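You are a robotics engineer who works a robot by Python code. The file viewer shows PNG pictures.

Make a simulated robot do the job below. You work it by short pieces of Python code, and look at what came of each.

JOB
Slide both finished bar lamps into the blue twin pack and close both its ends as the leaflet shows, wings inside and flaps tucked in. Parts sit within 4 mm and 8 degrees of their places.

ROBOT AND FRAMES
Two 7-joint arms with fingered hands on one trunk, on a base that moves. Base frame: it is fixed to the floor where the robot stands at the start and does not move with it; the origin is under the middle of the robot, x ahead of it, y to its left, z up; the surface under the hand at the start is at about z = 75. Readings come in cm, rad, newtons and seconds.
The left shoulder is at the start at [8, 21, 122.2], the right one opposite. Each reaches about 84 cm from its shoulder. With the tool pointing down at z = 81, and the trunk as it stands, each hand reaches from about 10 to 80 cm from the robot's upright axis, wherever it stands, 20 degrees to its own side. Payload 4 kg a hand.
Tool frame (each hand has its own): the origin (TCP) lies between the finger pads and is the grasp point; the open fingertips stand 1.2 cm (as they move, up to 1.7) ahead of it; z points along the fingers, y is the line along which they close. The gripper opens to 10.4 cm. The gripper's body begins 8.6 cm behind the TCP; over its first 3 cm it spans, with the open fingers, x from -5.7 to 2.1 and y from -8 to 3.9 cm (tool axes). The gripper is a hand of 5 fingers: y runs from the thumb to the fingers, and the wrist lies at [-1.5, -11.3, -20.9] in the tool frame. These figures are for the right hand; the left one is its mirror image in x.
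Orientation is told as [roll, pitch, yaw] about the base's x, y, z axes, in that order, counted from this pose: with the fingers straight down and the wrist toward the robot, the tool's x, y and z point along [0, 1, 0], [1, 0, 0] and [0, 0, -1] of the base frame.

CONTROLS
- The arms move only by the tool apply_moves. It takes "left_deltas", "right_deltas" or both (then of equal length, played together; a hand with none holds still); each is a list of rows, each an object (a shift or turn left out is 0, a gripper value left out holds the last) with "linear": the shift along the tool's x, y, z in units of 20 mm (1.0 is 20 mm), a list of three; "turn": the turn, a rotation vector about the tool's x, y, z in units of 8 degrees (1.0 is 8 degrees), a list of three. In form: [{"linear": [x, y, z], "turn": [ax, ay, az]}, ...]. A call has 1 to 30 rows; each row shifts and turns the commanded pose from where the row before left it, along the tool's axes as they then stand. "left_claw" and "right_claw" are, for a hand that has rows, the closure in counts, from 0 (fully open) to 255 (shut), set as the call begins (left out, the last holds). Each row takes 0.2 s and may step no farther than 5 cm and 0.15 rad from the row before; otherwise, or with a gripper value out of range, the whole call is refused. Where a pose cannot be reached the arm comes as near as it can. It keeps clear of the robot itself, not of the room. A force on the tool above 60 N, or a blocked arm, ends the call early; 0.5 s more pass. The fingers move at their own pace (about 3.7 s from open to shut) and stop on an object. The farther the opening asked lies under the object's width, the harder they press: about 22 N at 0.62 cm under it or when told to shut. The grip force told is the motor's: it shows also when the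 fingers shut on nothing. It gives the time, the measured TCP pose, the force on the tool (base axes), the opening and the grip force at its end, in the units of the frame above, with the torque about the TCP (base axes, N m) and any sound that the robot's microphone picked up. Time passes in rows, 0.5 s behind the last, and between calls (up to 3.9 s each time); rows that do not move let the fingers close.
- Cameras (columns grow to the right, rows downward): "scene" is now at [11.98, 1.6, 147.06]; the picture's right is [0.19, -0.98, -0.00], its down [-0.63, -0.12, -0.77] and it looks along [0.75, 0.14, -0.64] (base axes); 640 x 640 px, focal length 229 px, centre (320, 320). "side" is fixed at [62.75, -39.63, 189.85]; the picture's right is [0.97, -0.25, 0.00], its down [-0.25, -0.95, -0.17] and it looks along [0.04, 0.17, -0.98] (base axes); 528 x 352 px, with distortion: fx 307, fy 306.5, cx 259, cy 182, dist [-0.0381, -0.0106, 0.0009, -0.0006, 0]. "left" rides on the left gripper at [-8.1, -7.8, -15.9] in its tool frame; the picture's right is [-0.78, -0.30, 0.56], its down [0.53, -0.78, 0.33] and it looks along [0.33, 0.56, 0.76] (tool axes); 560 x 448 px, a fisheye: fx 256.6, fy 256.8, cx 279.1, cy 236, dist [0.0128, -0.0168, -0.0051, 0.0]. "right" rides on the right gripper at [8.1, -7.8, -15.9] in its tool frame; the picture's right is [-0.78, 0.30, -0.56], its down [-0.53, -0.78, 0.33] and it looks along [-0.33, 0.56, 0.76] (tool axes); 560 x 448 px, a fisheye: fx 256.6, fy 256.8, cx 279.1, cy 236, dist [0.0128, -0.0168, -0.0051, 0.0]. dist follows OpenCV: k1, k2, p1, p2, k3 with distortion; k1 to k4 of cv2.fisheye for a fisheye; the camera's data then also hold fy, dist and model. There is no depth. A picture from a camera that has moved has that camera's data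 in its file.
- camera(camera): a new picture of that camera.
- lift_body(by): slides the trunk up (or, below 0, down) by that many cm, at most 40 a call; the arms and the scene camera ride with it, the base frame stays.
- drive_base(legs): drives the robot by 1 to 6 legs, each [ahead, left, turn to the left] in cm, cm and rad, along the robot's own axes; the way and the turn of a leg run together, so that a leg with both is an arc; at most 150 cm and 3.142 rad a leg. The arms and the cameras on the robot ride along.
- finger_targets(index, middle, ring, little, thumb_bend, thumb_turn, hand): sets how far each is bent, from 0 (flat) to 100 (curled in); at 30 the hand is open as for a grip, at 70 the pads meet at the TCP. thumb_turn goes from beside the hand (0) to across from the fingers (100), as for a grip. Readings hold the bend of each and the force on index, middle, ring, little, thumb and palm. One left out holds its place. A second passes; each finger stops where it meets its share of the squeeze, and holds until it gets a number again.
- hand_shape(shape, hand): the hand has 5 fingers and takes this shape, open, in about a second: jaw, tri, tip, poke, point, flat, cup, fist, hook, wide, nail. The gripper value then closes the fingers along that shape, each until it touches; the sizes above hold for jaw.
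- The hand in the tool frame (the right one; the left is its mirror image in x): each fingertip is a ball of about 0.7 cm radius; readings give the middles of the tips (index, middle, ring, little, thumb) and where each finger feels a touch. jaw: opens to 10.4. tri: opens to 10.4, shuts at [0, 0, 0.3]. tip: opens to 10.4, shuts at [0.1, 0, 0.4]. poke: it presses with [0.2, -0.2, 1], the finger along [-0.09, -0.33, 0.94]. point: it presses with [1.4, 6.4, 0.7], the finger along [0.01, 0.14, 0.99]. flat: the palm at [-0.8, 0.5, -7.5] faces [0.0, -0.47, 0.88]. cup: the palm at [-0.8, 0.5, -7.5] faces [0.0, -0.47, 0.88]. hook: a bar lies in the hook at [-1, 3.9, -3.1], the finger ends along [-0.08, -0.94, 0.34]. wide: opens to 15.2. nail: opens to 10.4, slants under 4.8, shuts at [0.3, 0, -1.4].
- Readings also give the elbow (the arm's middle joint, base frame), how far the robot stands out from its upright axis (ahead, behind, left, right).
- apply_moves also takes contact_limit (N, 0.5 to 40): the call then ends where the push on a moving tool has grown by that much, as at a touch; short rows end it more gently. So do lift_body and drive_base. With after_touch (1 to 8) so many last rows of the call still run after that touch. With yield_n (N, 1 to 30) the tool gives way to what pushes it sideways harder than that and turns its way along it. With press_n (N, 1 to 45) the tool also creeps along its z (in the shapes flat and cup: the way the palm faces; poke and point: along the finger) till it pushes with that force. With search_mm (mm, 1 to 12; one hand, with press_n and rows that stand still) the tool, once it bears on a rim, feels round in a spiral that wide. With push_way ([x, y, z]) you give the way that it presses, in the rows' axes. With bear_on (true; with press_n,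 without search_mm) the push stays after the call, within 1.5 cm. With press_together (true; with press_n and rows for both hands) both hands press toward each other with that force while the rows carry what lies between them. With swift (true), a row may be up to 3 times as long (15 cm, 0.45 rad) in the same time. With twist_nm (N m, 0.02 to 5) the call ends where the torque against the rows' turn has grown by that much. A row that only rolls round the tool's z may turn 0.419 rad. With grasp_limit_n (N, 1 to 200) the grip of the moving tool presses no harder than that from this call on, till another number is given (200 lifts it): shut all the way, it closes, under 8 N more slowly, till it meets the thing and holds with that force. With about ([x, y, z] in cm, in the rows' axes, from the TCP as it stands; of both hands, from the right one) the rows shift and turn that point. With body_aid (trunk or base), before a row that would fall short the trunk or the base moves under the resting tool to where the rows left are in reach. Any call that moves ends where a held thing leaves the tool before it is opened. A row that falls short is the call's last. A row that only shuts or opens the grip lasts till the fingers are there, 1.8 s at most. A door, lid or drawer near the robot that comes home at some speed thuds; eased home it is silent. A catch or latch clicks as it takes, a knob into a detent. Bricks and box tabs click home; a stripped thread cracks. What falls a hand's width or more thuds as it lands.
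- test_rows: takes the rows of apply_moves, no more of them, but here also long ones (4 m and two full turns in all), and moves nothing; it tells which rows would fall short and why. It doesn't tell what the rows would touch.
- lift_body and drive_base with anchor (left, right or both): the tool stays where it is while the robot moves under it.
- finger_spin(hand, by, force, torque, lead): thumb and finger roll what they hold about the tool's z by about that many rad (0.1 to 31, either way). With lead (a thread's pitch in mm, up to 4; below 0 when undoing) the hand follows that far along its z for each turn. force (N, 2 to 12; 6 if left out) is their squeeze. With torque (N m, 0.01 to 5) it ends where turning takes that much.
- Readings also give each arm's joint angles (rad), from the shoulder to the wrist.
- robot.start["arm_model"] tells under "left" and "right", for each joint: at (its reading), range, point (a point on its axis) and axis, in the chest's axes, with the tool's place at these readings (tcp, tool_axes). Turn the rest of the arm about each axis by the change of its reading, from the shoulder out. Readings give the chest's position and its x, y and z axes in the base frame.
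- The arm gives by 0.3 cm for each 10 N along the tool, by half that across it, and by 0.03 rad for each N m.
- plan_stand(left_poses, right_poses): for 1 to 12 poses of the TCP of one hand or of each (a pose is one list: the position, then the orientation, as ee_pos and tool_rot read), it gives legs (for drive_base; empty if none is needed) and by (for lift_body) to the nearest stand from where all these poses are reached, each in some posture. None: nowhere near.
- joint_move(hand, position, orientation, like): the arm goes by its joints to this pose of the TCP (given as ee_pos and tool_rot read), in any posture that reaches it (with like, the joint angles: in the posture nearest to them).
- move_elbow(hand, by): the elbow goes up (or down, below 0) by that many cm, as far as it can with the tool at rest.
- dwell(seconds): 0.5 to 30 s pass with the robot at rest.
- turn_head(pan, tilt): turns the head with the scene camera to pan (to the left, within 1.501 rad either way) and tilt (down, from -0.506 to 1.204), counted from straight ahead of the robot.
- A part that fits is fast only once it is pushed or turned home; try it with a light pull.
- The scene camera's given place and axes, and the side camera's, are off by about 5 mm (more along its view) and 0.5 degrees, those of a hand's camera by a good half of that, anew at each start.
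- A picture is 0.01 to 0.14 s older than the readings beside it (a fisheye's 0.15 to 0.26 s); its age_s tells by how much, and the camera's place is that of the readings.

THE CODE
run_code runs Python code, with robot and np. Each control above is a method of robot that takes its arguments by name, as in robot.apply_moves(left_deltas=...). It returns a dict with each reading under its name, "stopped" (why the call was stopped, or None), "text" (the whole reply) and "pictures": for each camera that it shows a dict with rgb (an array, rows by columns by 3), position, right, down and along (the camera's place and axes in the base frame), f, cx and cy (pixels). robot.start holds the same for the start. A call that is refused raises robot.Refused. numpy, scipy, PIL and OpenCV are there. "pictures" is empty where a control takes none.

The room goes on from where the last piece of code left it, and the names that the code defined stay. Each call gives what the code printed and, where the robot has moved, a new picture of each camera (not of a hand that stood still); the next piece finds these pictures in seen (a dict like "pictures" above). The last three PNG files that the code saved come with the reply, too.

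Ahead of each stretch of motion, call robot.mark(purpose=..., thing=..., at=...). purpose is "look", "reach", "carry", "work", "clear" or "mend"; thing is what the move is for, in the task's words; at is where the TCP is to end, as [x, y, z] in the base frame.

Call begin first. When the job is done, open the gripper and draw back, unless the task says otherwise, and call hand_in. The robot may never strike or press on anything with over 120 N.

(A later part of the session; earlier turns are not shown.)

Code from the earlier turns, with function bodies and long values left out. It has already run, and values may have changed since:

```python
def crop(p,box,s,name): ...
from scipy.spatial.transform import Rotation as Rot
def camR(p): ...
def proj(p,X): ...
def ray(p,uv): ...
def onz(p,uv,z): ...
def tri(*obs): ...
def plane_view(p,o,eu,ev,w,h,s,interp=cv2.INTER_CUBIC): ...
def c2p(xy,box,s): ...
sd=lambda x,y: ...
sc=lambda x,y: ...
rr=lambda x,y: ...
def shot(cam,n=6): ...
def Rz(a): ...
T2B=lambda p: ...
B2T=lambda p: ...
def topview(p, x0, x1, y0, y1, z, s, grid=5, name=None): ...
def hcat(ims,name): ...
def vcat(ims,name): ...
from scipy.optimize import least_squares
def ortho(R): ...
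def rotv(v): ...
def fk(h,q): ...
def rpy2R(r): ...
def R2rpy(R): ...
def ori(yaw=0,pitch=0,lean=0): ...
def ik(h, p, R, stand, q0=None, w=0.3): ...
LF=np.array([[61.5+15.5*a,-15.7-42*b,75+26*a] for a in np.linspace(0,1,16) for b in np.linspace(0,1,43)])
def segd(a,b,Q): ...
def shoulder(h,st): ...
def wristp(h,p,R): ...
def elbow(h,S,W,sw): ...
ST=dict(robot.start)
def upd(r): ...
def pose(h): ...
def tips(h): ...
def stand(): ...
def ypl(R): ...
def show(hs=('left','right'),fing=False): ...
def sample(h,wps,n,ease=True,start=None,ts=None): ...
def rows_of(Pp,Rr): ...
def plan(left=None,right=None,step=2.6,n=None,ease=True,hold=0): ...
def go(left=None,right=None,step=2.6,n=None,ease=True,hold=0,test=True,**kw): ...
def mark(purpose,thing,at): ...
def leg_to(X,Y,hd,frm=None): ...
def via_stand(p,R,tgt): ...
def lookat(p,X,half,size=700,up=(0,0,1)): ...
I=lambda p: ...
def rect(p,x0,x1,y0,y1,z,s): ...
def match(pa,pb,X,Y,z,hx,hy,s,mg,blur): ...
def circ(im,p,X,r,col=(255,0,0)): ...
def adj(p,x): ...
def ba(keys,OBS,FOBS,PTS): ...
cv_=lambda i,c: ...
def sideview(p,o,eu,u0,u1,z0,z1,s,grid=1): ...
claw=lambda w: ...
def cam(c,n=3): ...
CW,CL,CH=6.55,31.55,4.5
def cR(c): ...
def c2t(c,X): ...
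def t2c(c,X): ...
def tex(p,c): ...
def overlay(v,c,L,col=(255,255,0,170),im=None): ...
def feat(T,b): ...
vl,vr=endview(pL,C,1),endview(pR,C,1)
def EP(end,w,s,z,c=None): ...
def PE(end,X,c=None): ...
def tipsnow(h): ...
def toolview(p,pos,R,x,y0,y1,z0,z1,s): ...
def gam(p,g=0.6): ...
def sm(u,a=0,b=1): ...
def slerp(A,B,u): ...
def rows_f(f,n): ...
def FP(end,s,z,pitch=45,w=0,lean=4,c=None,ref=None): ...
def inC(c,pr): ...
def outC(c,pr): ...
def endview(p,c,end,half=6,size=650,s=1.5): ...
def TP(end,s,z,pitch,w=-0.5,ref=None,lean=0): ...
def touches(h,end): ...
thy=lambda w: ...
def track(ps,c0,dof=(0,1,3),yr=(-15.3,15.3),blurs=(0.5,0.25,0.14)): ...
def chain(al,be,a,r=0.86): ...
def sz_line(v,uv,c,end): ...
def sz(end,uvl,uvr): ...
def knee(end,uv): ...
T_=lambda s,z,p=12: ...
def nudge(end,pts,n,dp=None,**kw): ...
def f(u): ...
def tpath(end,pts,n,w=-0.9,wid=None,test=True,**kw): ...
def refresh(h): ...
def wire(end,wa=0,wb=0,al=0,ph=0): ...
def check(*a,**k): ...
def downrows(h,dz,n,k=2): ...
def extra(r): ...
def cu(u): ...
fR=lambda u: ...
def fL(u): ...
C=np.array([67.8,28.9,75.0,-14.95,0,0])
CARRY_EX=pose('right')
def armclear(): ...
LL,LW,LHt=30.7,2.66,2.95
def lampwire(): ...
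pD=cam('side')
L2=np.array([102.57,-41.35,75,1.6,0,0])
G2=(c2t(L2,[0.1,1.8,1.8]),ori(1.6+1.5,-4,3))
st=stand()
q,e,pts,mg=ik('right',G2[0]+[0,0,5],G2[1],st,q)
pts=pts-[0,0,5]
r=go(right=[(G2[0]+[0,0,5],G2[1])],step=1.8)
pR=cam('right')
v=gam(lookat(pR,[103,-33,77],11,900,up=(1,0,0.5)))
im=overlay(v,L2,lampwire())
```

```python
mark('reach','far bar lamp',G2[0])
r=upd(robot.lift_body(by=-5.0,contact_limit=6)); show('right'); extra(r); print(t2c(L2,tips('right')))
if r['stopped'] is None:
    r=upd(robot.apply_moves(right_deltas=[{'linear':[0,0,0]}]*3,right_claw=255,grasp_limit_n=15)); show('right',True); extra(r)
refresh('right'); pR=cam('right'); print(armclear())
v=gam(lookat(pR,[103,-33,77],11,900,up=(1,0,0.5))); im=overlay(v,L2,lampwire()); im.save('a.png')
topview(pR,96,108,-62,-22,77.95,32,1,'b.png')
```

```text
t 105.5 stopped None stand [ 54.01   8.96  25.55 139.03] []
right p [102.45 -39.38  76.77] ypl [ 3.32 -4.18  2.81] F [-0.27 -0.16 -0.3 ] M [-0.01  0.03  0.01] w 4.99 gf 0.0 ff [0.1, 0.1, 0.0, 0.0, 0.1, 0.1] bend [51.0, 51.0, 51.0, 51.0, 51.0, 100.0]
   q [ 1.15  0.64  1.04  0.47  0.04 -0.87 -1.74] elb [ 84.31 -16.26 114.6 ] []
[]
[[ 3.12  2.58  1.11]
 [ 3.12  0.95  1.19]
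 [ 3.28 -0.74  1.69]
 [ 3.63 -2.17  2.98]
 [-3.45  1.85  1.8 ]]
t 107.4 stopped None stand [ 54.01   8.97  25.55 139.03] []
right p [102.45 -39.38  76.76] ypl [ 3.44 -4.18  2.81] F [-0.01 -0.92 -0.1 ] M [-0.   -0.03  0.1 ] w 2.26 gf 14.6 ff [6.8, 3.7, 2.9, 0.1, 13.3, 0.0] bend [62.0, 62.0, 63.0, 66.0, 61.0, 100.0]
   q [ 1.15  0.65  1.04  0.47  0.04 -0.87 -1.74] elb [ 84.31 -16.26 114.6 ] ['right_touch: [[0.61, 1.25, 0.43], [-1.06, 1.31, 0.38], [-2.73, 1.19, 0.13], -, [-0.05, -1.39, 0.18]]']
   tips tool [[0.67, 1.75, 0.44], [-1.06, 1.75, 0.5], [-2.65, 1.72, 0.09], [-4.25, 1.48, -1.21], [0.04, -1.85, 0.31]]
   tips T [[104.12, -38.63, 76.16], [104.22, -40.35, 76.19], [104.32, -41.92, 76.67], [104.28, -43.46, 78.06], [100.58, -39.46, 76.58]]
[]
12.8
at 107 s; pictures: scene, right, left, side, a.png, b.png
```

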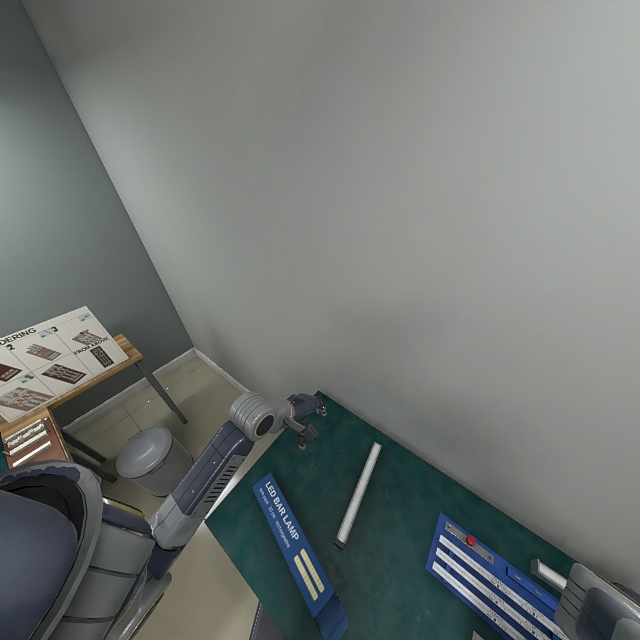

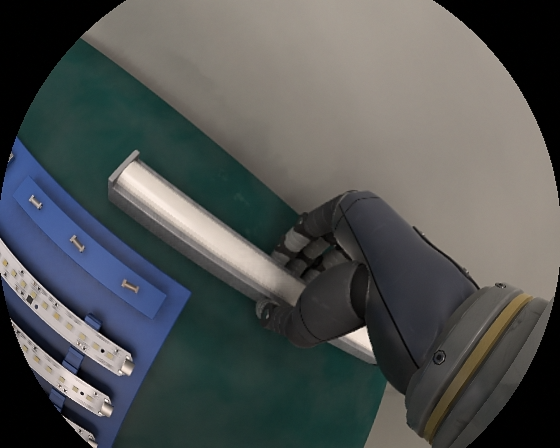

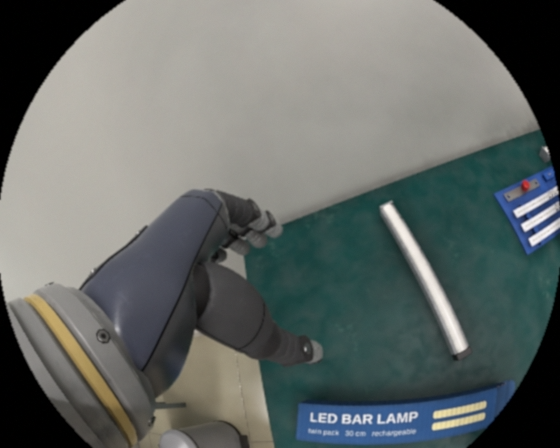

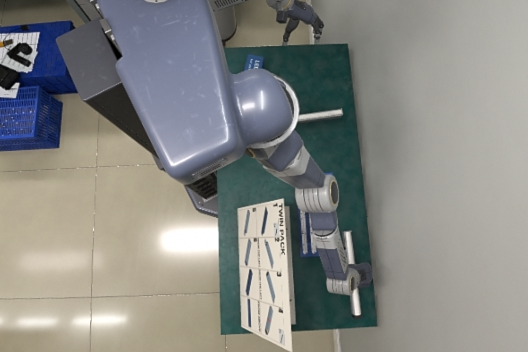

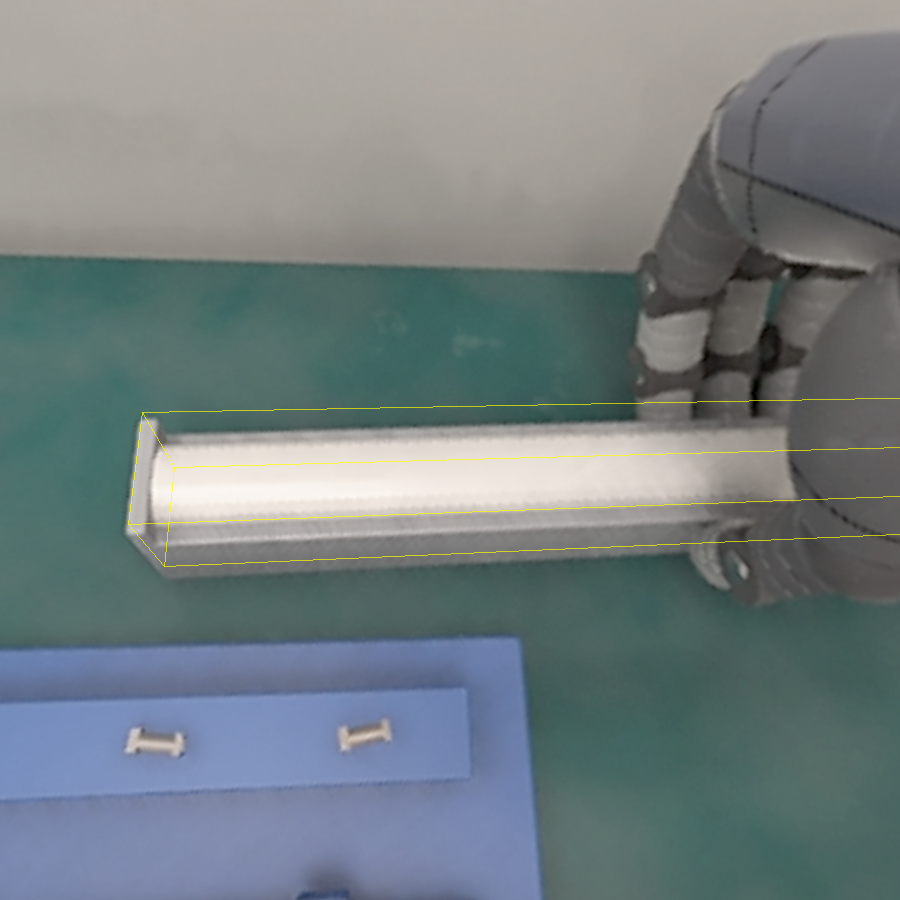

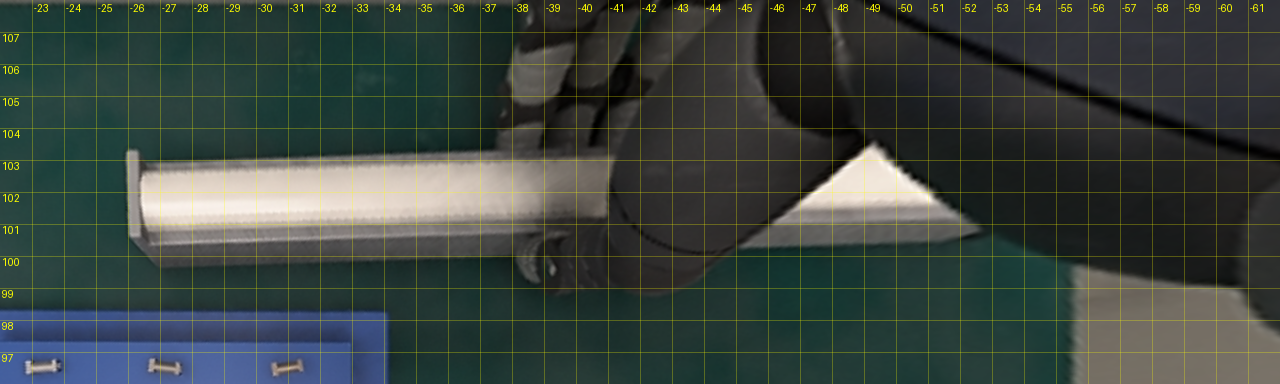

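```python
L2=np.array([102.39,-41.33,75,1.65,0,0]); GL=inC(L2,pose('right')); print(GL[0],ypl(GL[1]))
pGrip=pR
p,R=pose('right')
wp=[(p+[0,0.3,4],R),([101.8,-32,88],R),([99.5,-19,97],ori(5,-4,3)),(CARRY_EX[0]-[0,0,3],ori(12,-4.2,2.8))]
q=np.array(ST['right_joint angles'])
for pp,RR in list(zip(*sample('right',wp,8))):
    q,e,pts,mg=ik('right',pp,RR,stand(),q); print(pp,pts[3],'clear %.1f'%min(segd(pts[3],pts[5],LF),segd(pts[1],pts[3],LF)))
mark('carry','far bar lamp',[59,-3,77])
r=go(right=wp,step=2.6); show('right',True); extra(r)
refresh('right'); pR=cam('right')
def lampnow(G):
    p,R=pose('right'); Rl=R@G[1].T; yaw=np.arctan2(Rl[1,0],Rl[0,0]); rv=Rot.from_matrix(Rz(-yaw)@Rl).as_rotvec(degrees=True)
    return np.r_[p-Rl@G[0],np.degrees(yaw),rv[:2]]
Ln=lampnow(GL); print(Ln)
v=gam(lookat(pR,c2t(Ln,[0,8,2]),11,900,up=(1,0,0.5))); overlay(v,Ln,lampwire()).save('a.png')
```

```text
[0.23 1.73 1.73] [ 1.85 -4.14  2.75]
[102.57 -39.59  76.73] [ 84.6  -16.75 114.68] clear 13.0
[102.57 -39.25  80.96] [ 85.06 -13.53 113.83] clear 14.0
[102.2  -35.41  85.46] [ 83.13  -8.33 111.93] clear 12.9
[101.45 -29.43  90.07] [ 76.82  -4.53 109.77] clear 10.8
[100.35 -23.    94.63] [ 68.43  -5.24 109.08] clear 11.3
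[ 98.83 -16.37  98.41] [ 62.94  -7.04 109.92] clear 14.2
[ 96.78 -10.12 101.44] [ 59.85  -8.79 110.98] clear 17.1
[ 94.64  -4.77 103.63] [ 58.54 -10.5  111.69] clear 19.1
[ 92.93  -0.94 104.93] [ 58.67 -11.77 111.86] clear 19.8
t 112.4 stopped None stand [ 54.01   8.96  25.55 139.05] []
right p [ 92.99  -0.74 104.88] ypl [11.46 -4.18  3.09] F [ 0.28 -0.35 -2.2 ] M [0.01 0.02 0.05] w 2.13 gf 15.4 ff [7.6, 3.5, 2.7, 0.0, 13.6, 0.0] bend [62.0, 62.0, 63.0, 66.0, 61.0, 100.0]
   q [-0.19 -0.39  0.3   2.39 -0.03 -1.45  0.17] elb [ 59.25 -13.84 111.91] ['right_touch: [[0.6, 1.47, 0.46], [-1.16, 1.31, 0.44], [-2.69, 1.18, 0.12], -, [0.01, -1.43, 0.24]]']
   tips tool [[0.67, 1.75, 0.44], [-1.06, 1.75, 0.5], [-2.82, 1.63, 0.07], [-4.25, 1.48, -1.21], [0.04, -1.85, 0.31]]
   tips T [[94.53, 0.24, 104.28], [94.88, -1.46, 104.31], [95.15, -3.17, 104.84], [95.37, -4.52, 106.21], [91.15, -1.08, 104.7]]
[]
[ 93.18  -2.69 103.08   9.6   -0.33   0.05]
at 112 s; pictures: scene, right, side, a.png
```

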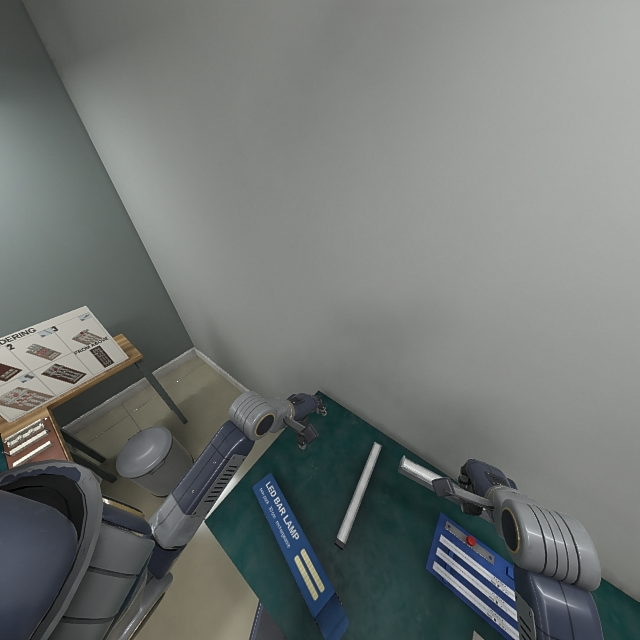

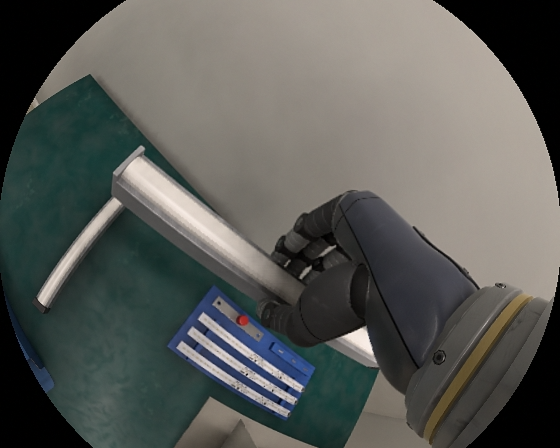

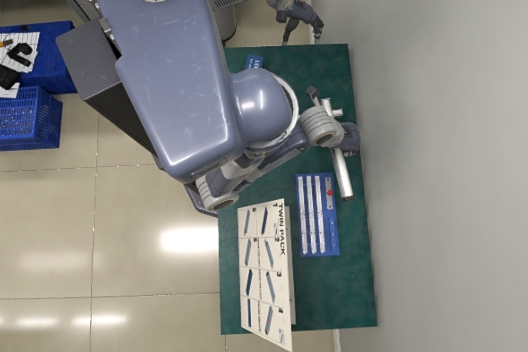

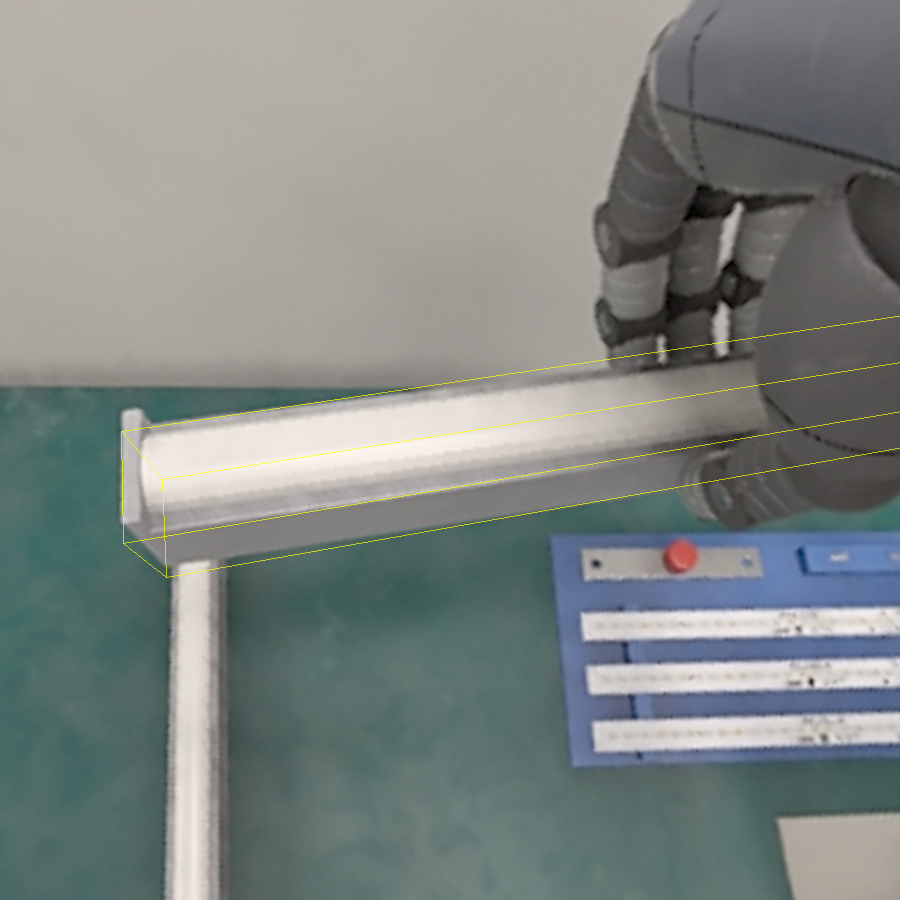

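```python
mark('carry','far bar lamp',[60,-2,77])
r=upd(robot.drive_base(legs=[leg_to(31.5,25,0)])); extra(r); show()
print('lamp ends',c2t(lampnow(GL),[[0,15.35,0],[0,-15.35,0]]))
if r['stopped'] is None:
    r=upd(robot.lift_body(by=-19)); extra(r); show()
refresh('left'); refresh('right'); pL,pR=cam('left'),cam('right')
print(track(pL,C),track(pR,C))
Ln=lampnow(GL); print(Ln)
N=c2t(Ln,[0,14,1.5])
v=gam(lookat(pR,N,4,650,up=(1,0,0.5))); v2=gam(lookat(pL,N,4,650))
hcat([overlay(v,Ln,lampwire()),overlay(v2,Ln,lampwire())],'a.png')
```

```text
[]
t 115.0 stopped None stand [ 31.1   24.82   0.06 139.06] []
left p [ 70.84  34.13 103.11] ypl [-17.65  -0.    11.86] F [-1.   -0.11  0.5 ] M [ 0.02 -0.02  0.01] w 8.89 gf 0.0 ff [0.0, 0.0, 0.1, 0.1, 0.1, 0.0] bend [36.0, 36.0, 36.0, 40.0, 36.0, 98.0]
   q [-1.58 -0.29  1.28  2.05  0.4  -1.28  0.19] elb [ 37.48  55.   110.67] []
right p [ 62.29  -0.77 104.83] ypl [-14.04  -4.13   3.04] F [-0.49  0.41 -0.8 ] M [ 0.01 -0.04  0.02] w 2.2 gf 15.1 ff [8.1, 3.9, 2.3, 0.1, 14.4, 0.0] bend [62.0, 62.0, 63.0, 66.0, 61.0, 100.0]
   q [-0.19 -0.39  0.3   2.39 -0.03 -1.45  0.16] elb [ 26.01   1.67 111.91] ['right_touch: [[0.59, 1.32, 0.36], [-1.02, 1.29, 0.37], [-2.8, 1.22, 0.09], -, [0.06, -1.31, 0.26]]']
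lamp ends [[ 65.79  12.39 103.03]
 [ 57.39 -17.14 103.19]]
[]
t 117.9 stopped None stand [ 31.11  24.81   0.06 120.13] []
left p [71.   33.98 84.11] ypl [-17.76  -0.    11.86] F [-0.07  0.8  -0.3 ] M [-0.    0.01 -0.03] w 8.89 gf 0.0 ff [0.0, 0.1, 0.0, 0.1, 0.0, 0.0] bend [36.0, 36.0, 36.0, 40.0, 36.0, 98.0]
   q [-1.59 -0.29  1.28  2.05  0.4  -1.28  0.19] elb [37.42 54.85 91.35] []
right p [62.23 -0.87 85.86] ypl [-14.04  -4.13   3.04] F [ 0.71  0.05 -1.9 ] M [ 0.02 -0.01 -0.04] w 2.08 gf 15.3 ff [7.7, 3.4, 1.7, 0.0, 12.9, 0.0] bend [62.0, 62.0, 63.0, 66.0, 61.0, 100.0]
   q [-0.18 -0.39  0.3   2.39 -0.03 -1.46  0.16] elb [26.56  1.68 93.  ] ['right_touch: [[0.66, 1.24, 0.4], [-1.03, 1.21, 0.35], [-2.86, 1.1, 0.16], -, [-0.07, -1.54, 0.26]]']
(array([ 67.66,  29.14,  75.  , -14.86,   0.  ,   0.  ]), 0.16) (array([ 67.6 ,  28.92,  75.  , -15.17,   0.  ,   0.  ]), 0.19)
[ 61.66  -2.73  84.06 -15.93  -0.34   0.04]
at 118 s; pictures: scene, right, left, side, a.png
```

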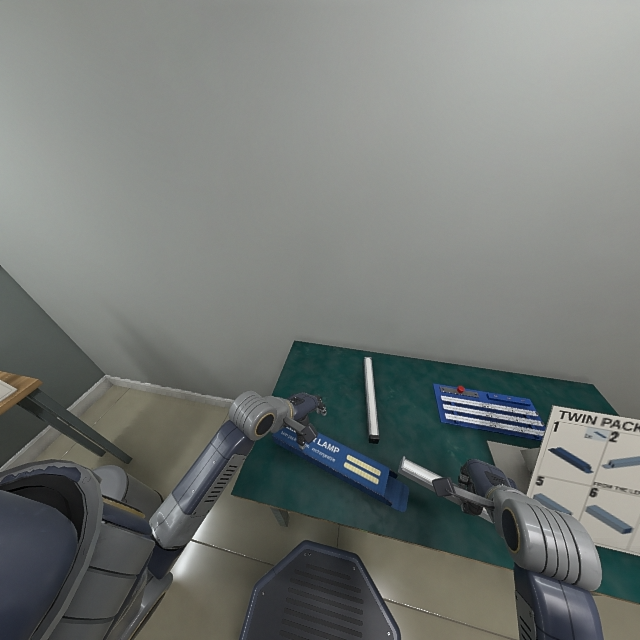

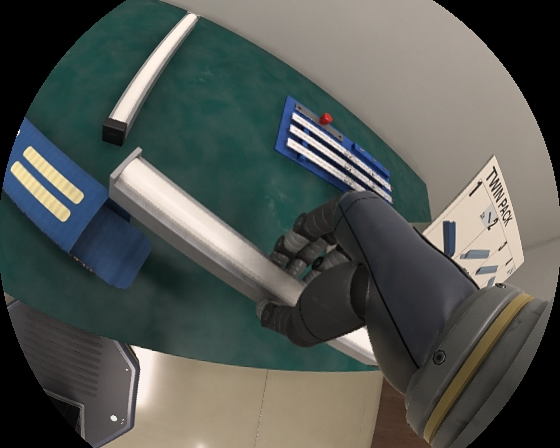

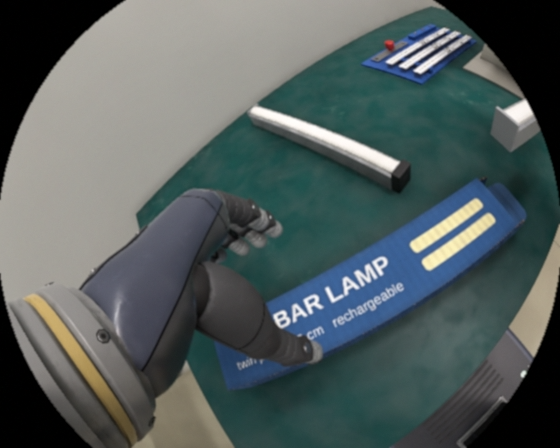

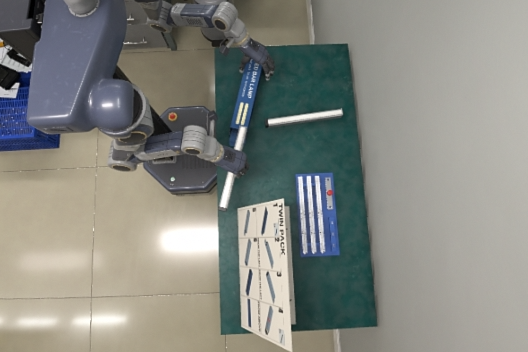

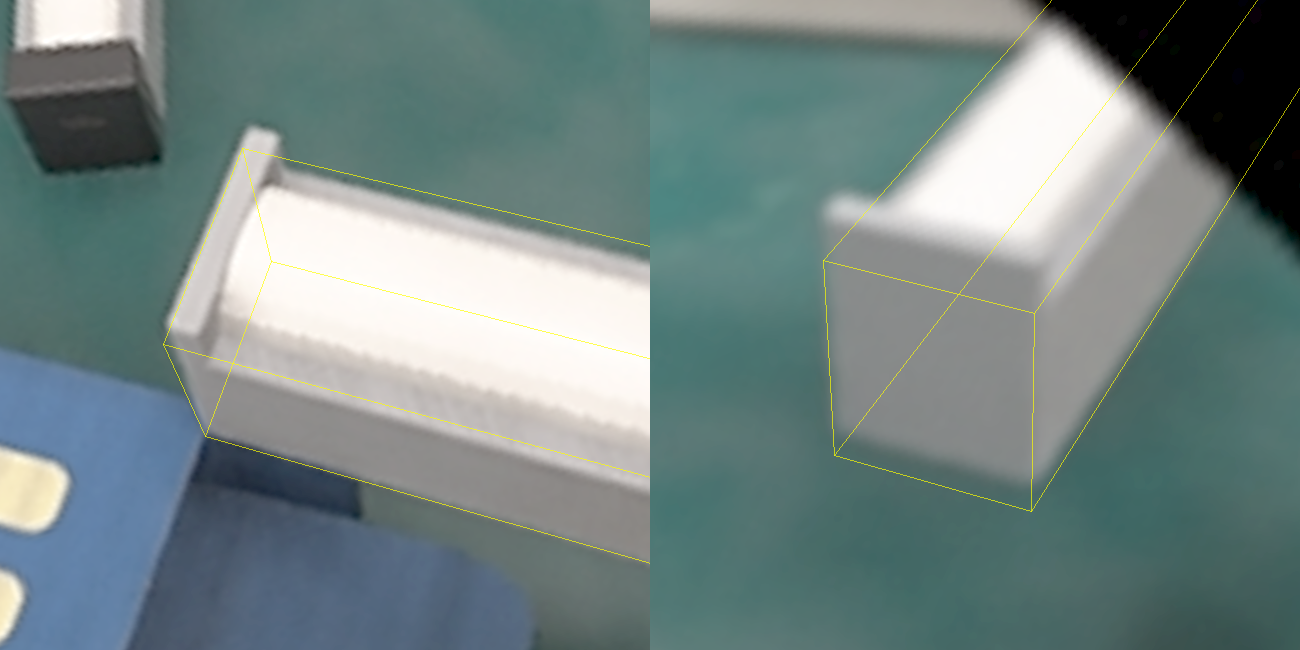

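```python
def fitlamp(G,obs,H=None):
    p,R=pose('right')
    def mk(x):
        Rl=R@G[1].T@rotv(np.radians(x[:3])); return Rl,p-Rl@(G[0]-x[3:6])
    def f(x):
        Rl,o=mk(x); r=[x[:3]/3,x[3:6]/0.1,x[7:10]/0.15,[0 if H is None else (x[6]-H)/0.02]]
        for v,side,(sx,top),uv in obs:
            X=o+Rl@[sx*LW/2,LL/2,x[6]*top]+(x[7:10] if side else 0); r.append((proj(v,T2B(X))-uv)/5)
        return np.concatenate(r)
    s=least_squares(f,np.r_[np.zeros(6),3.0,0,0,0]); Rl,o=mk(s.x); print('fit',s.x,np.abs(s.fun).max())
    return (Rl.T@(p-o),Rl.T@R),s.x[6]
GL2,LHt=fitlamp(GL,[(v2,1,(1,1),(176,207)),(v2,1,(-1,1),(390,268)),(v2,1,(1,0),(185,435)),(v2,1,(-1,0),(382,482)),(v,0,(1,1),(250,125)),(v,0,(-1,1),(167,325)),(v,0,(-1,0),(207,436))])
print(GL2[0],ypl(GL2[1]),LHt)
Ln=lampnow(GL2); v3=gam(lookat(pR,c2t(Ln,[0,4,2]),14,650,up=(1,0,0.5)))
vcat([hcat([overlay(v,Ln,lampwire()),overlay(v2,Ln,lampwire())],'a.png'),overlay(v3,Ln,lampwire())],'a.png')
```

```text
fit [ 1.07  0.17 -0.02 -0.   -0.11  0.01  3.23  0.02 -0.04  0.03] 1.132125283646235
[0.24 1.84 1.72] [ 1.79 -4.    3.83] 3.228506631473612
at 118 s; pictures: a.png
```

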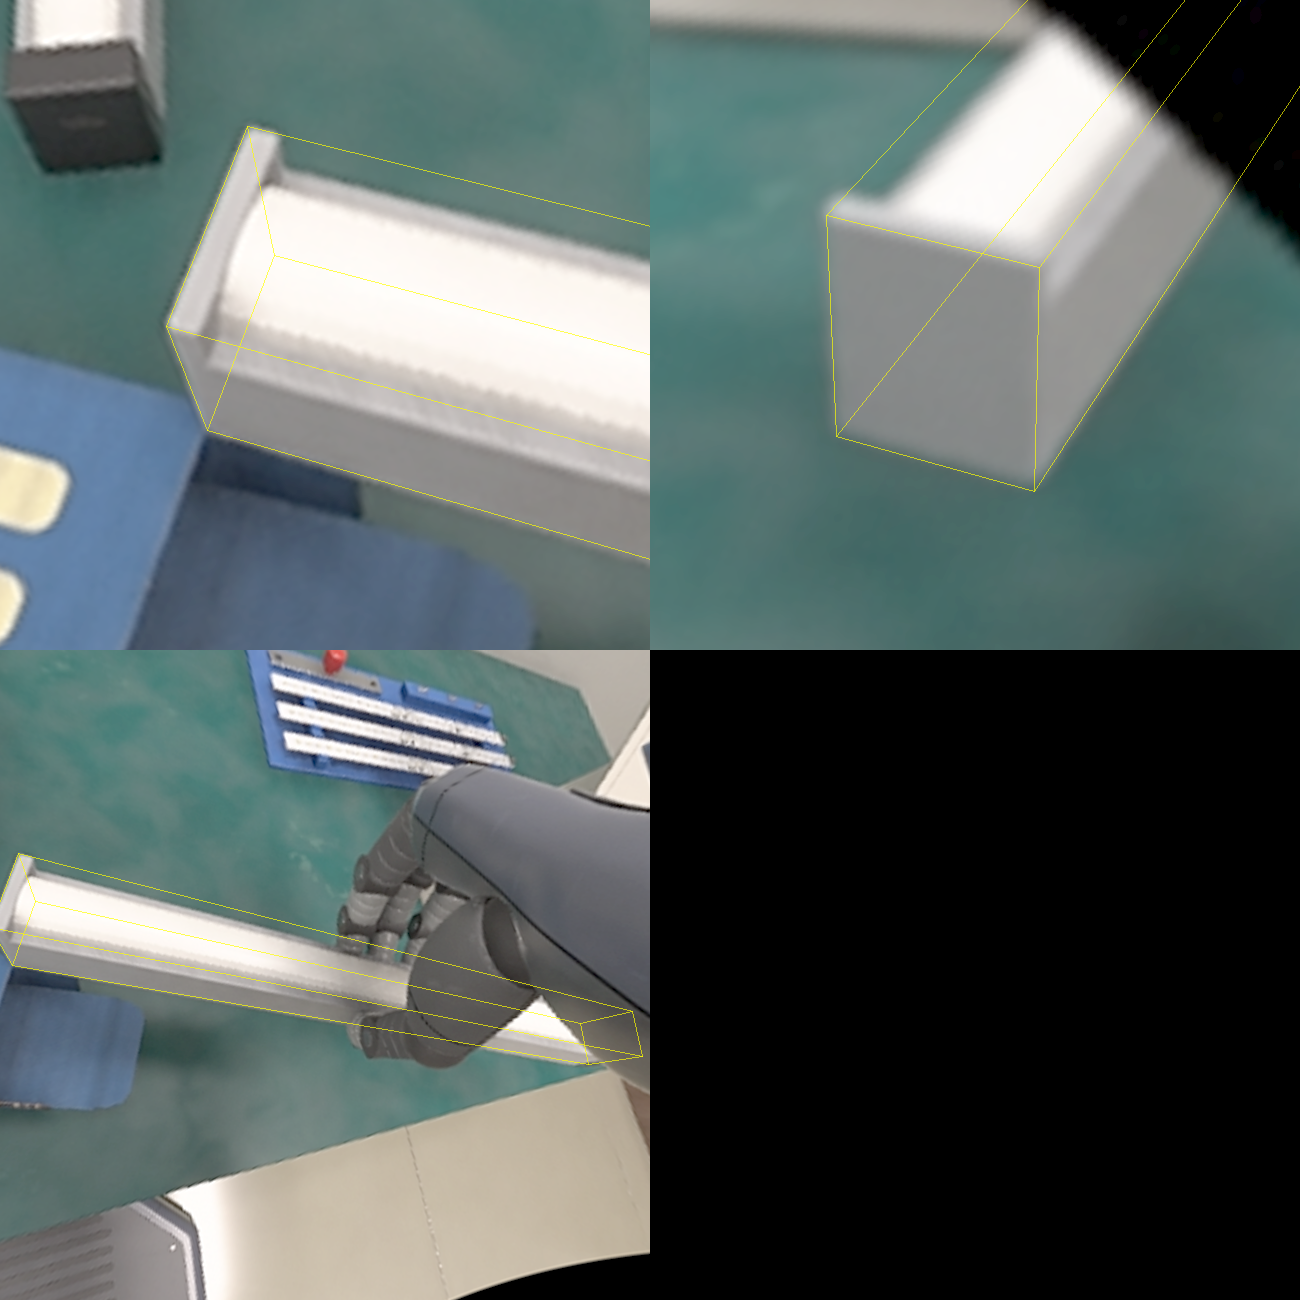

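```python
pS=cam('scene'); pD=cam('side'); pL=cam('left'); pR=cam('right')
show()
a=topview(pS,50,112,-25,55,78.2,9,name=None); b=topview(pD,50,112,-25,55,78.2,9)
hcat([a,b],'a.png')
hcat([I(pL),I(pR)],'b.png')
```

```text
t 117.9 stopped None stand [ 31.11  24.81   0.06 120.13] []
left p [71.07 33.92 83.98] ypl [-17.89  -0.09  11.91] F [-0.07  0.8  -0.3 ] M [-0.    0.01 -0.03] w 8.89 gf 0.0 ff [0.0, 0.1, 0.0, 0.1, 0.0, 0.0] bend [36.0, 36.0, 36.0, 40.0, 36.0, 98.0]
   q [-1.59 -0.29  1.28  2.05  0.4  -1.28  0.19] elb [37.42 54.85 91.35] []
right p [62.36 -1.13 85.78] ypl [-14.1   -4.2    3.09] F [ 0.71  0.05 -1.9 ] M [ 0.02 -0.01 -0.04] w 2.08 gf 15.3 ff [7.7, 3.4, 1.7, 0.0, 12.9, 0.0] bend [62.0, 62.0, 63.0, 66.0, 61.0, 100.0]
   q [-0.18 -0.39  0.3   2.39 -0.03 -1.46  0.16] elb [26.56  1.68 93.  ] ['right_touch: [[0.66, 1.24, 0.4], [-1.03, 1.21, 0.35], [-2.86, 1.1, 0.16], -, [-0.07, -1.54, 0.26]]']
at 118 s; pictures: a.png, b.png
```

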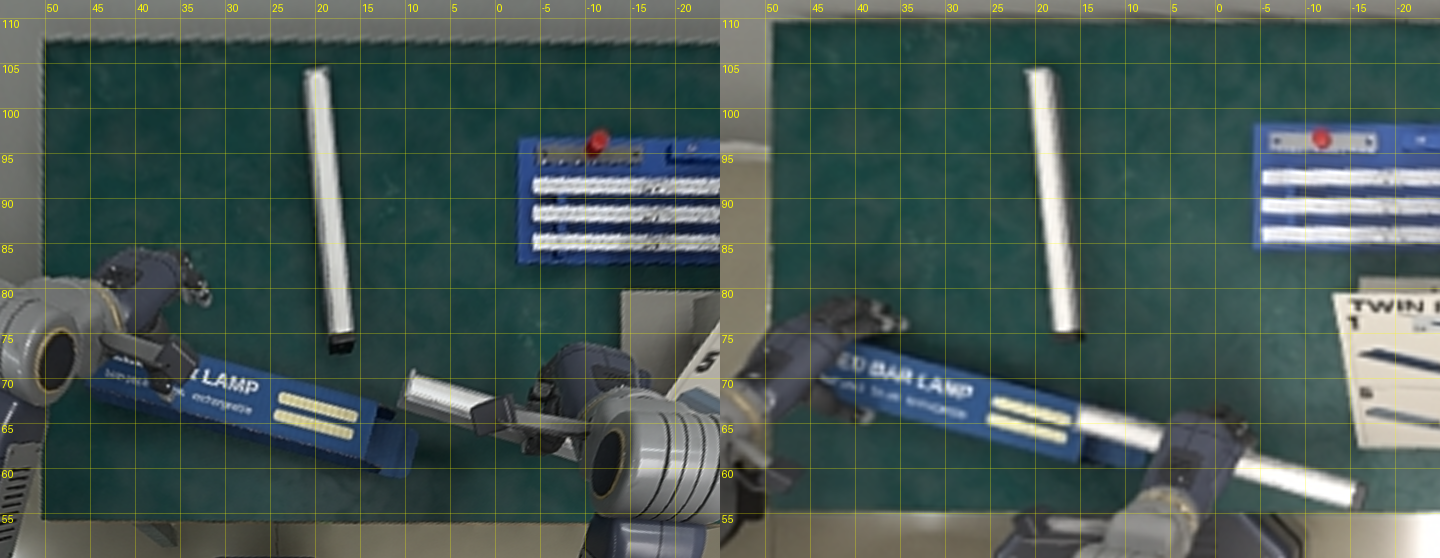

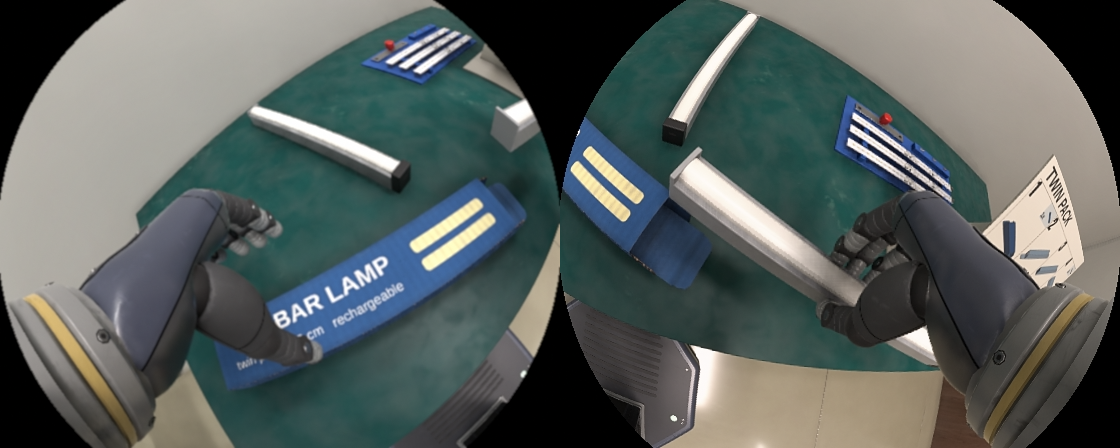

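```python
refresh('left'); refresh('right')
cl,e=track(pL,C); cr,e2=track(pR,C,yr=(-15.3,0)); print(cl,e,cr,e2)
C=cl.copy(); CR=cr.copy()
def lampc(c,w,s_nose,z,dyaw=0,tilt=0): return np.r_[c2t(c,[w,-(CL/2+s_nose+LL/2),z]),c[3]+dyaw,tilt,0]
RL=ori(C[3]-3,0,12)
Lw=[(c2t(C,[0.1,3.0,6.3]),RL),(c2t(C,[0.1,2.4,2.9]),RL)]
Rw=[outC(lampc(CR,1.55,3.0,5.5),GL2),outC(lampc(CR,1.55,3.3,0.85),GL2)]
print(Lw[-1][0],Rw[-1][0],ypl(Rw[-1][1]),PE(-1,c2t(lampnow(GL2),[0,LL/2,0]),CR))
a=plan(Lw,Rw,n=8); print(robot.test_rows(**a)['text'])
for h,w in(('left',Lw),('right',Rw)):
    q,e,pts,m=ik(h,*w[-1],stand(),np.array(ST[h+'_joint angles'])); print(h,q,e,m)
```

```text
[ 67.66  29.14  75.   -14.84   0.     0.  ] 0.17 [ 67.6   28.91  75.   -15.17   0.     0.  ] 0.19
[68.37 31.44 77.9 ] [60.8  -3.01 77.57] [-13.38  -4.     3.83] [2.74 1.05 9.23]
every row is in reach
left fingertips at the last pose, as now bent (base frame): [[77.4, 13.8, 77.7], [78.3, 15.2, 77.4], [79.1, 16.7, 77.4], [79.7, 18.3, 78.5], [68.8, 19.4, 77.6]]
right fingertips at the last pose, as now bent (base frame): [[60.7, -15.4, 77.0], [60.0, -16.9, 77.2], [59.3, -18.5, 77.6], [58.6, -19.7, 79.0], [57.1, -14.4, 77.4]]
left [-1.47 -0.43  0.89  1.95  0.27 -0.99  0.43] 0.00880560618012438 0.39608691874167334
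right [-0.16 -0.58  0.3   2.17  0.01 -1.05  0.15] 0.004971787952756682 0.3972078004921151
at 118 s; pictures: scene, side
```

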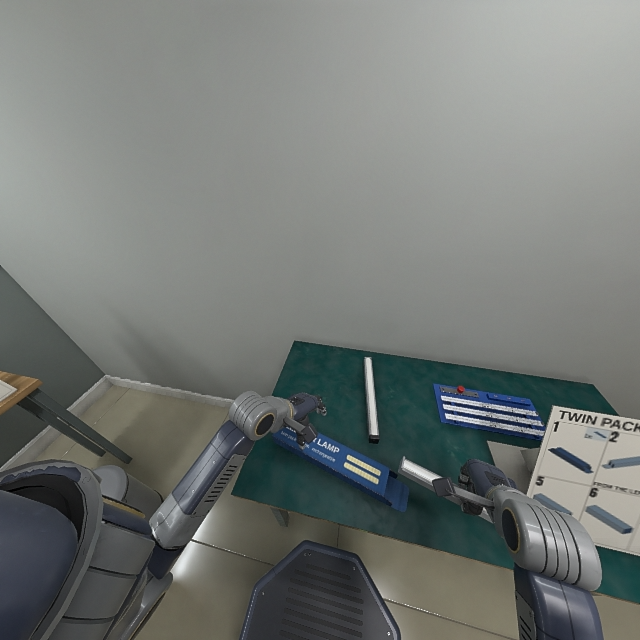

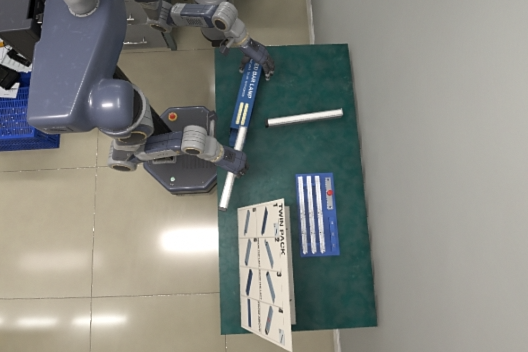

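```python
mark('carry','bar lamp',Rw[-1][0])
r=go(Lw,Rw,n=8); show(); extra(r)
def lookin(G,end=-1,half=6,s=2.0,g=0.7,dof=(0,1,3)):
    global C,CR,pL,pR,vl,vr
    refresh('left'); refresh('right'); pL,pR=cam('left'),cam('right')
    cl,e=track(pL,C,yr=(-15.3,1),dof=dof); cr,e2=track(pR,CR,yr=(-15.3,0),dof=dof); print('L',cl,e,'R',cr,e2)
    if e<0.5: C=cl
    if e2<0.5: CR=cr
    vl,vr=gam(endview(pL,C,end,half,s=s),g),gam(endview(pR,CR,end,half,s=s),g)
    a,b=overlay(vl,C,wire(end)),overlay(vr,CR,wire(end))
    if G is not None:
        l=lampnow(G); overlay(vr,l,lampwire(),(255,0,0,200),b); l2=l.copy(); l2[:3]+=EP(-1,0,0,0,C)-EP(-1,0,0,0,CR); overlay(vl,l2,lampwire(),(255,0,0,200),a)
        print('lamp',l,'nose',PE(-1,c2t(l,[0,LL/2,0]),CR),'tail',PE(-1,c2t(l,[0,-LL/2,0]),CR))
    vcat([hcat([I(vl),I(vr)],'a.png'),hcat([a,b],'a.png')],'a.png')
lookin(GL2); print(t2c(C,tips('left')).round(2).tolist())
```

```text
t 120.5 stopped None stand [ 31.11  24.81   0.06 120.13] []
left p [68.25 31.75 77.91] ypl [-17.76  -0.    11.86] F [ 0.36 -0.23  0.  ] M [-0.01 -0.02 -0.01] w 8.89 gf 0.0 ff [0.0, 0.0, 0.0, 0.0, 0.1, 0.0] bend [36.0, 36.0, 36.0, 40.0, 36.0, 98.0]
   q [-1.42 -0.42  0.86  1.96  0.27 -1.    0.4 ] elb [35.68 59.06 93.2 ] []
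right p [60.81 -2.87 77.59] ypl [-13.52  -3.95   3.78] F [ 0.02  0.41 -1.9 ] M [ 0.03 -0.01  0.01] w 2.07 gf 14.8 ff [7.9, 3.2, 2.2, 0.1, 13.1, 0.0] bend [62.0, 62.0, 63.0, 66.0, 61.0, 100.0]
   q [-0.14 -0.58  0.28  2.18 -0.   -1.05  0.16] elb [21.34  1.67 96.19] ['right_touch: [[0.59, 1.3, 0.42], [-1.07, 1.17, 0.32], [-2.78, 1.08, 0.06], -, [-0.04, -1.49, 0.32]]']
[]
L [ 67.89  29.18  75.   -14.88   0.     0.  ] 0.17 R [ 67.49  29.1   75.   -14.36   0.     0.  ] 0.17
lamp [ 60.08  -4.61  75.89 -15.35   0.04  -0.05] nose [1.46 3.37 0.9 ] tail [ 0.93 34.06  0.88]
[[5.0, 1.49, 2.68], [5.05, 3.21, 2.24], [5.24, 5.02, 2.32], [4.96, 6.67, 3.4], [-5.31, 2.68, 2.6]]
at 121 s; pictures: scene, right, left, side, a.png
```

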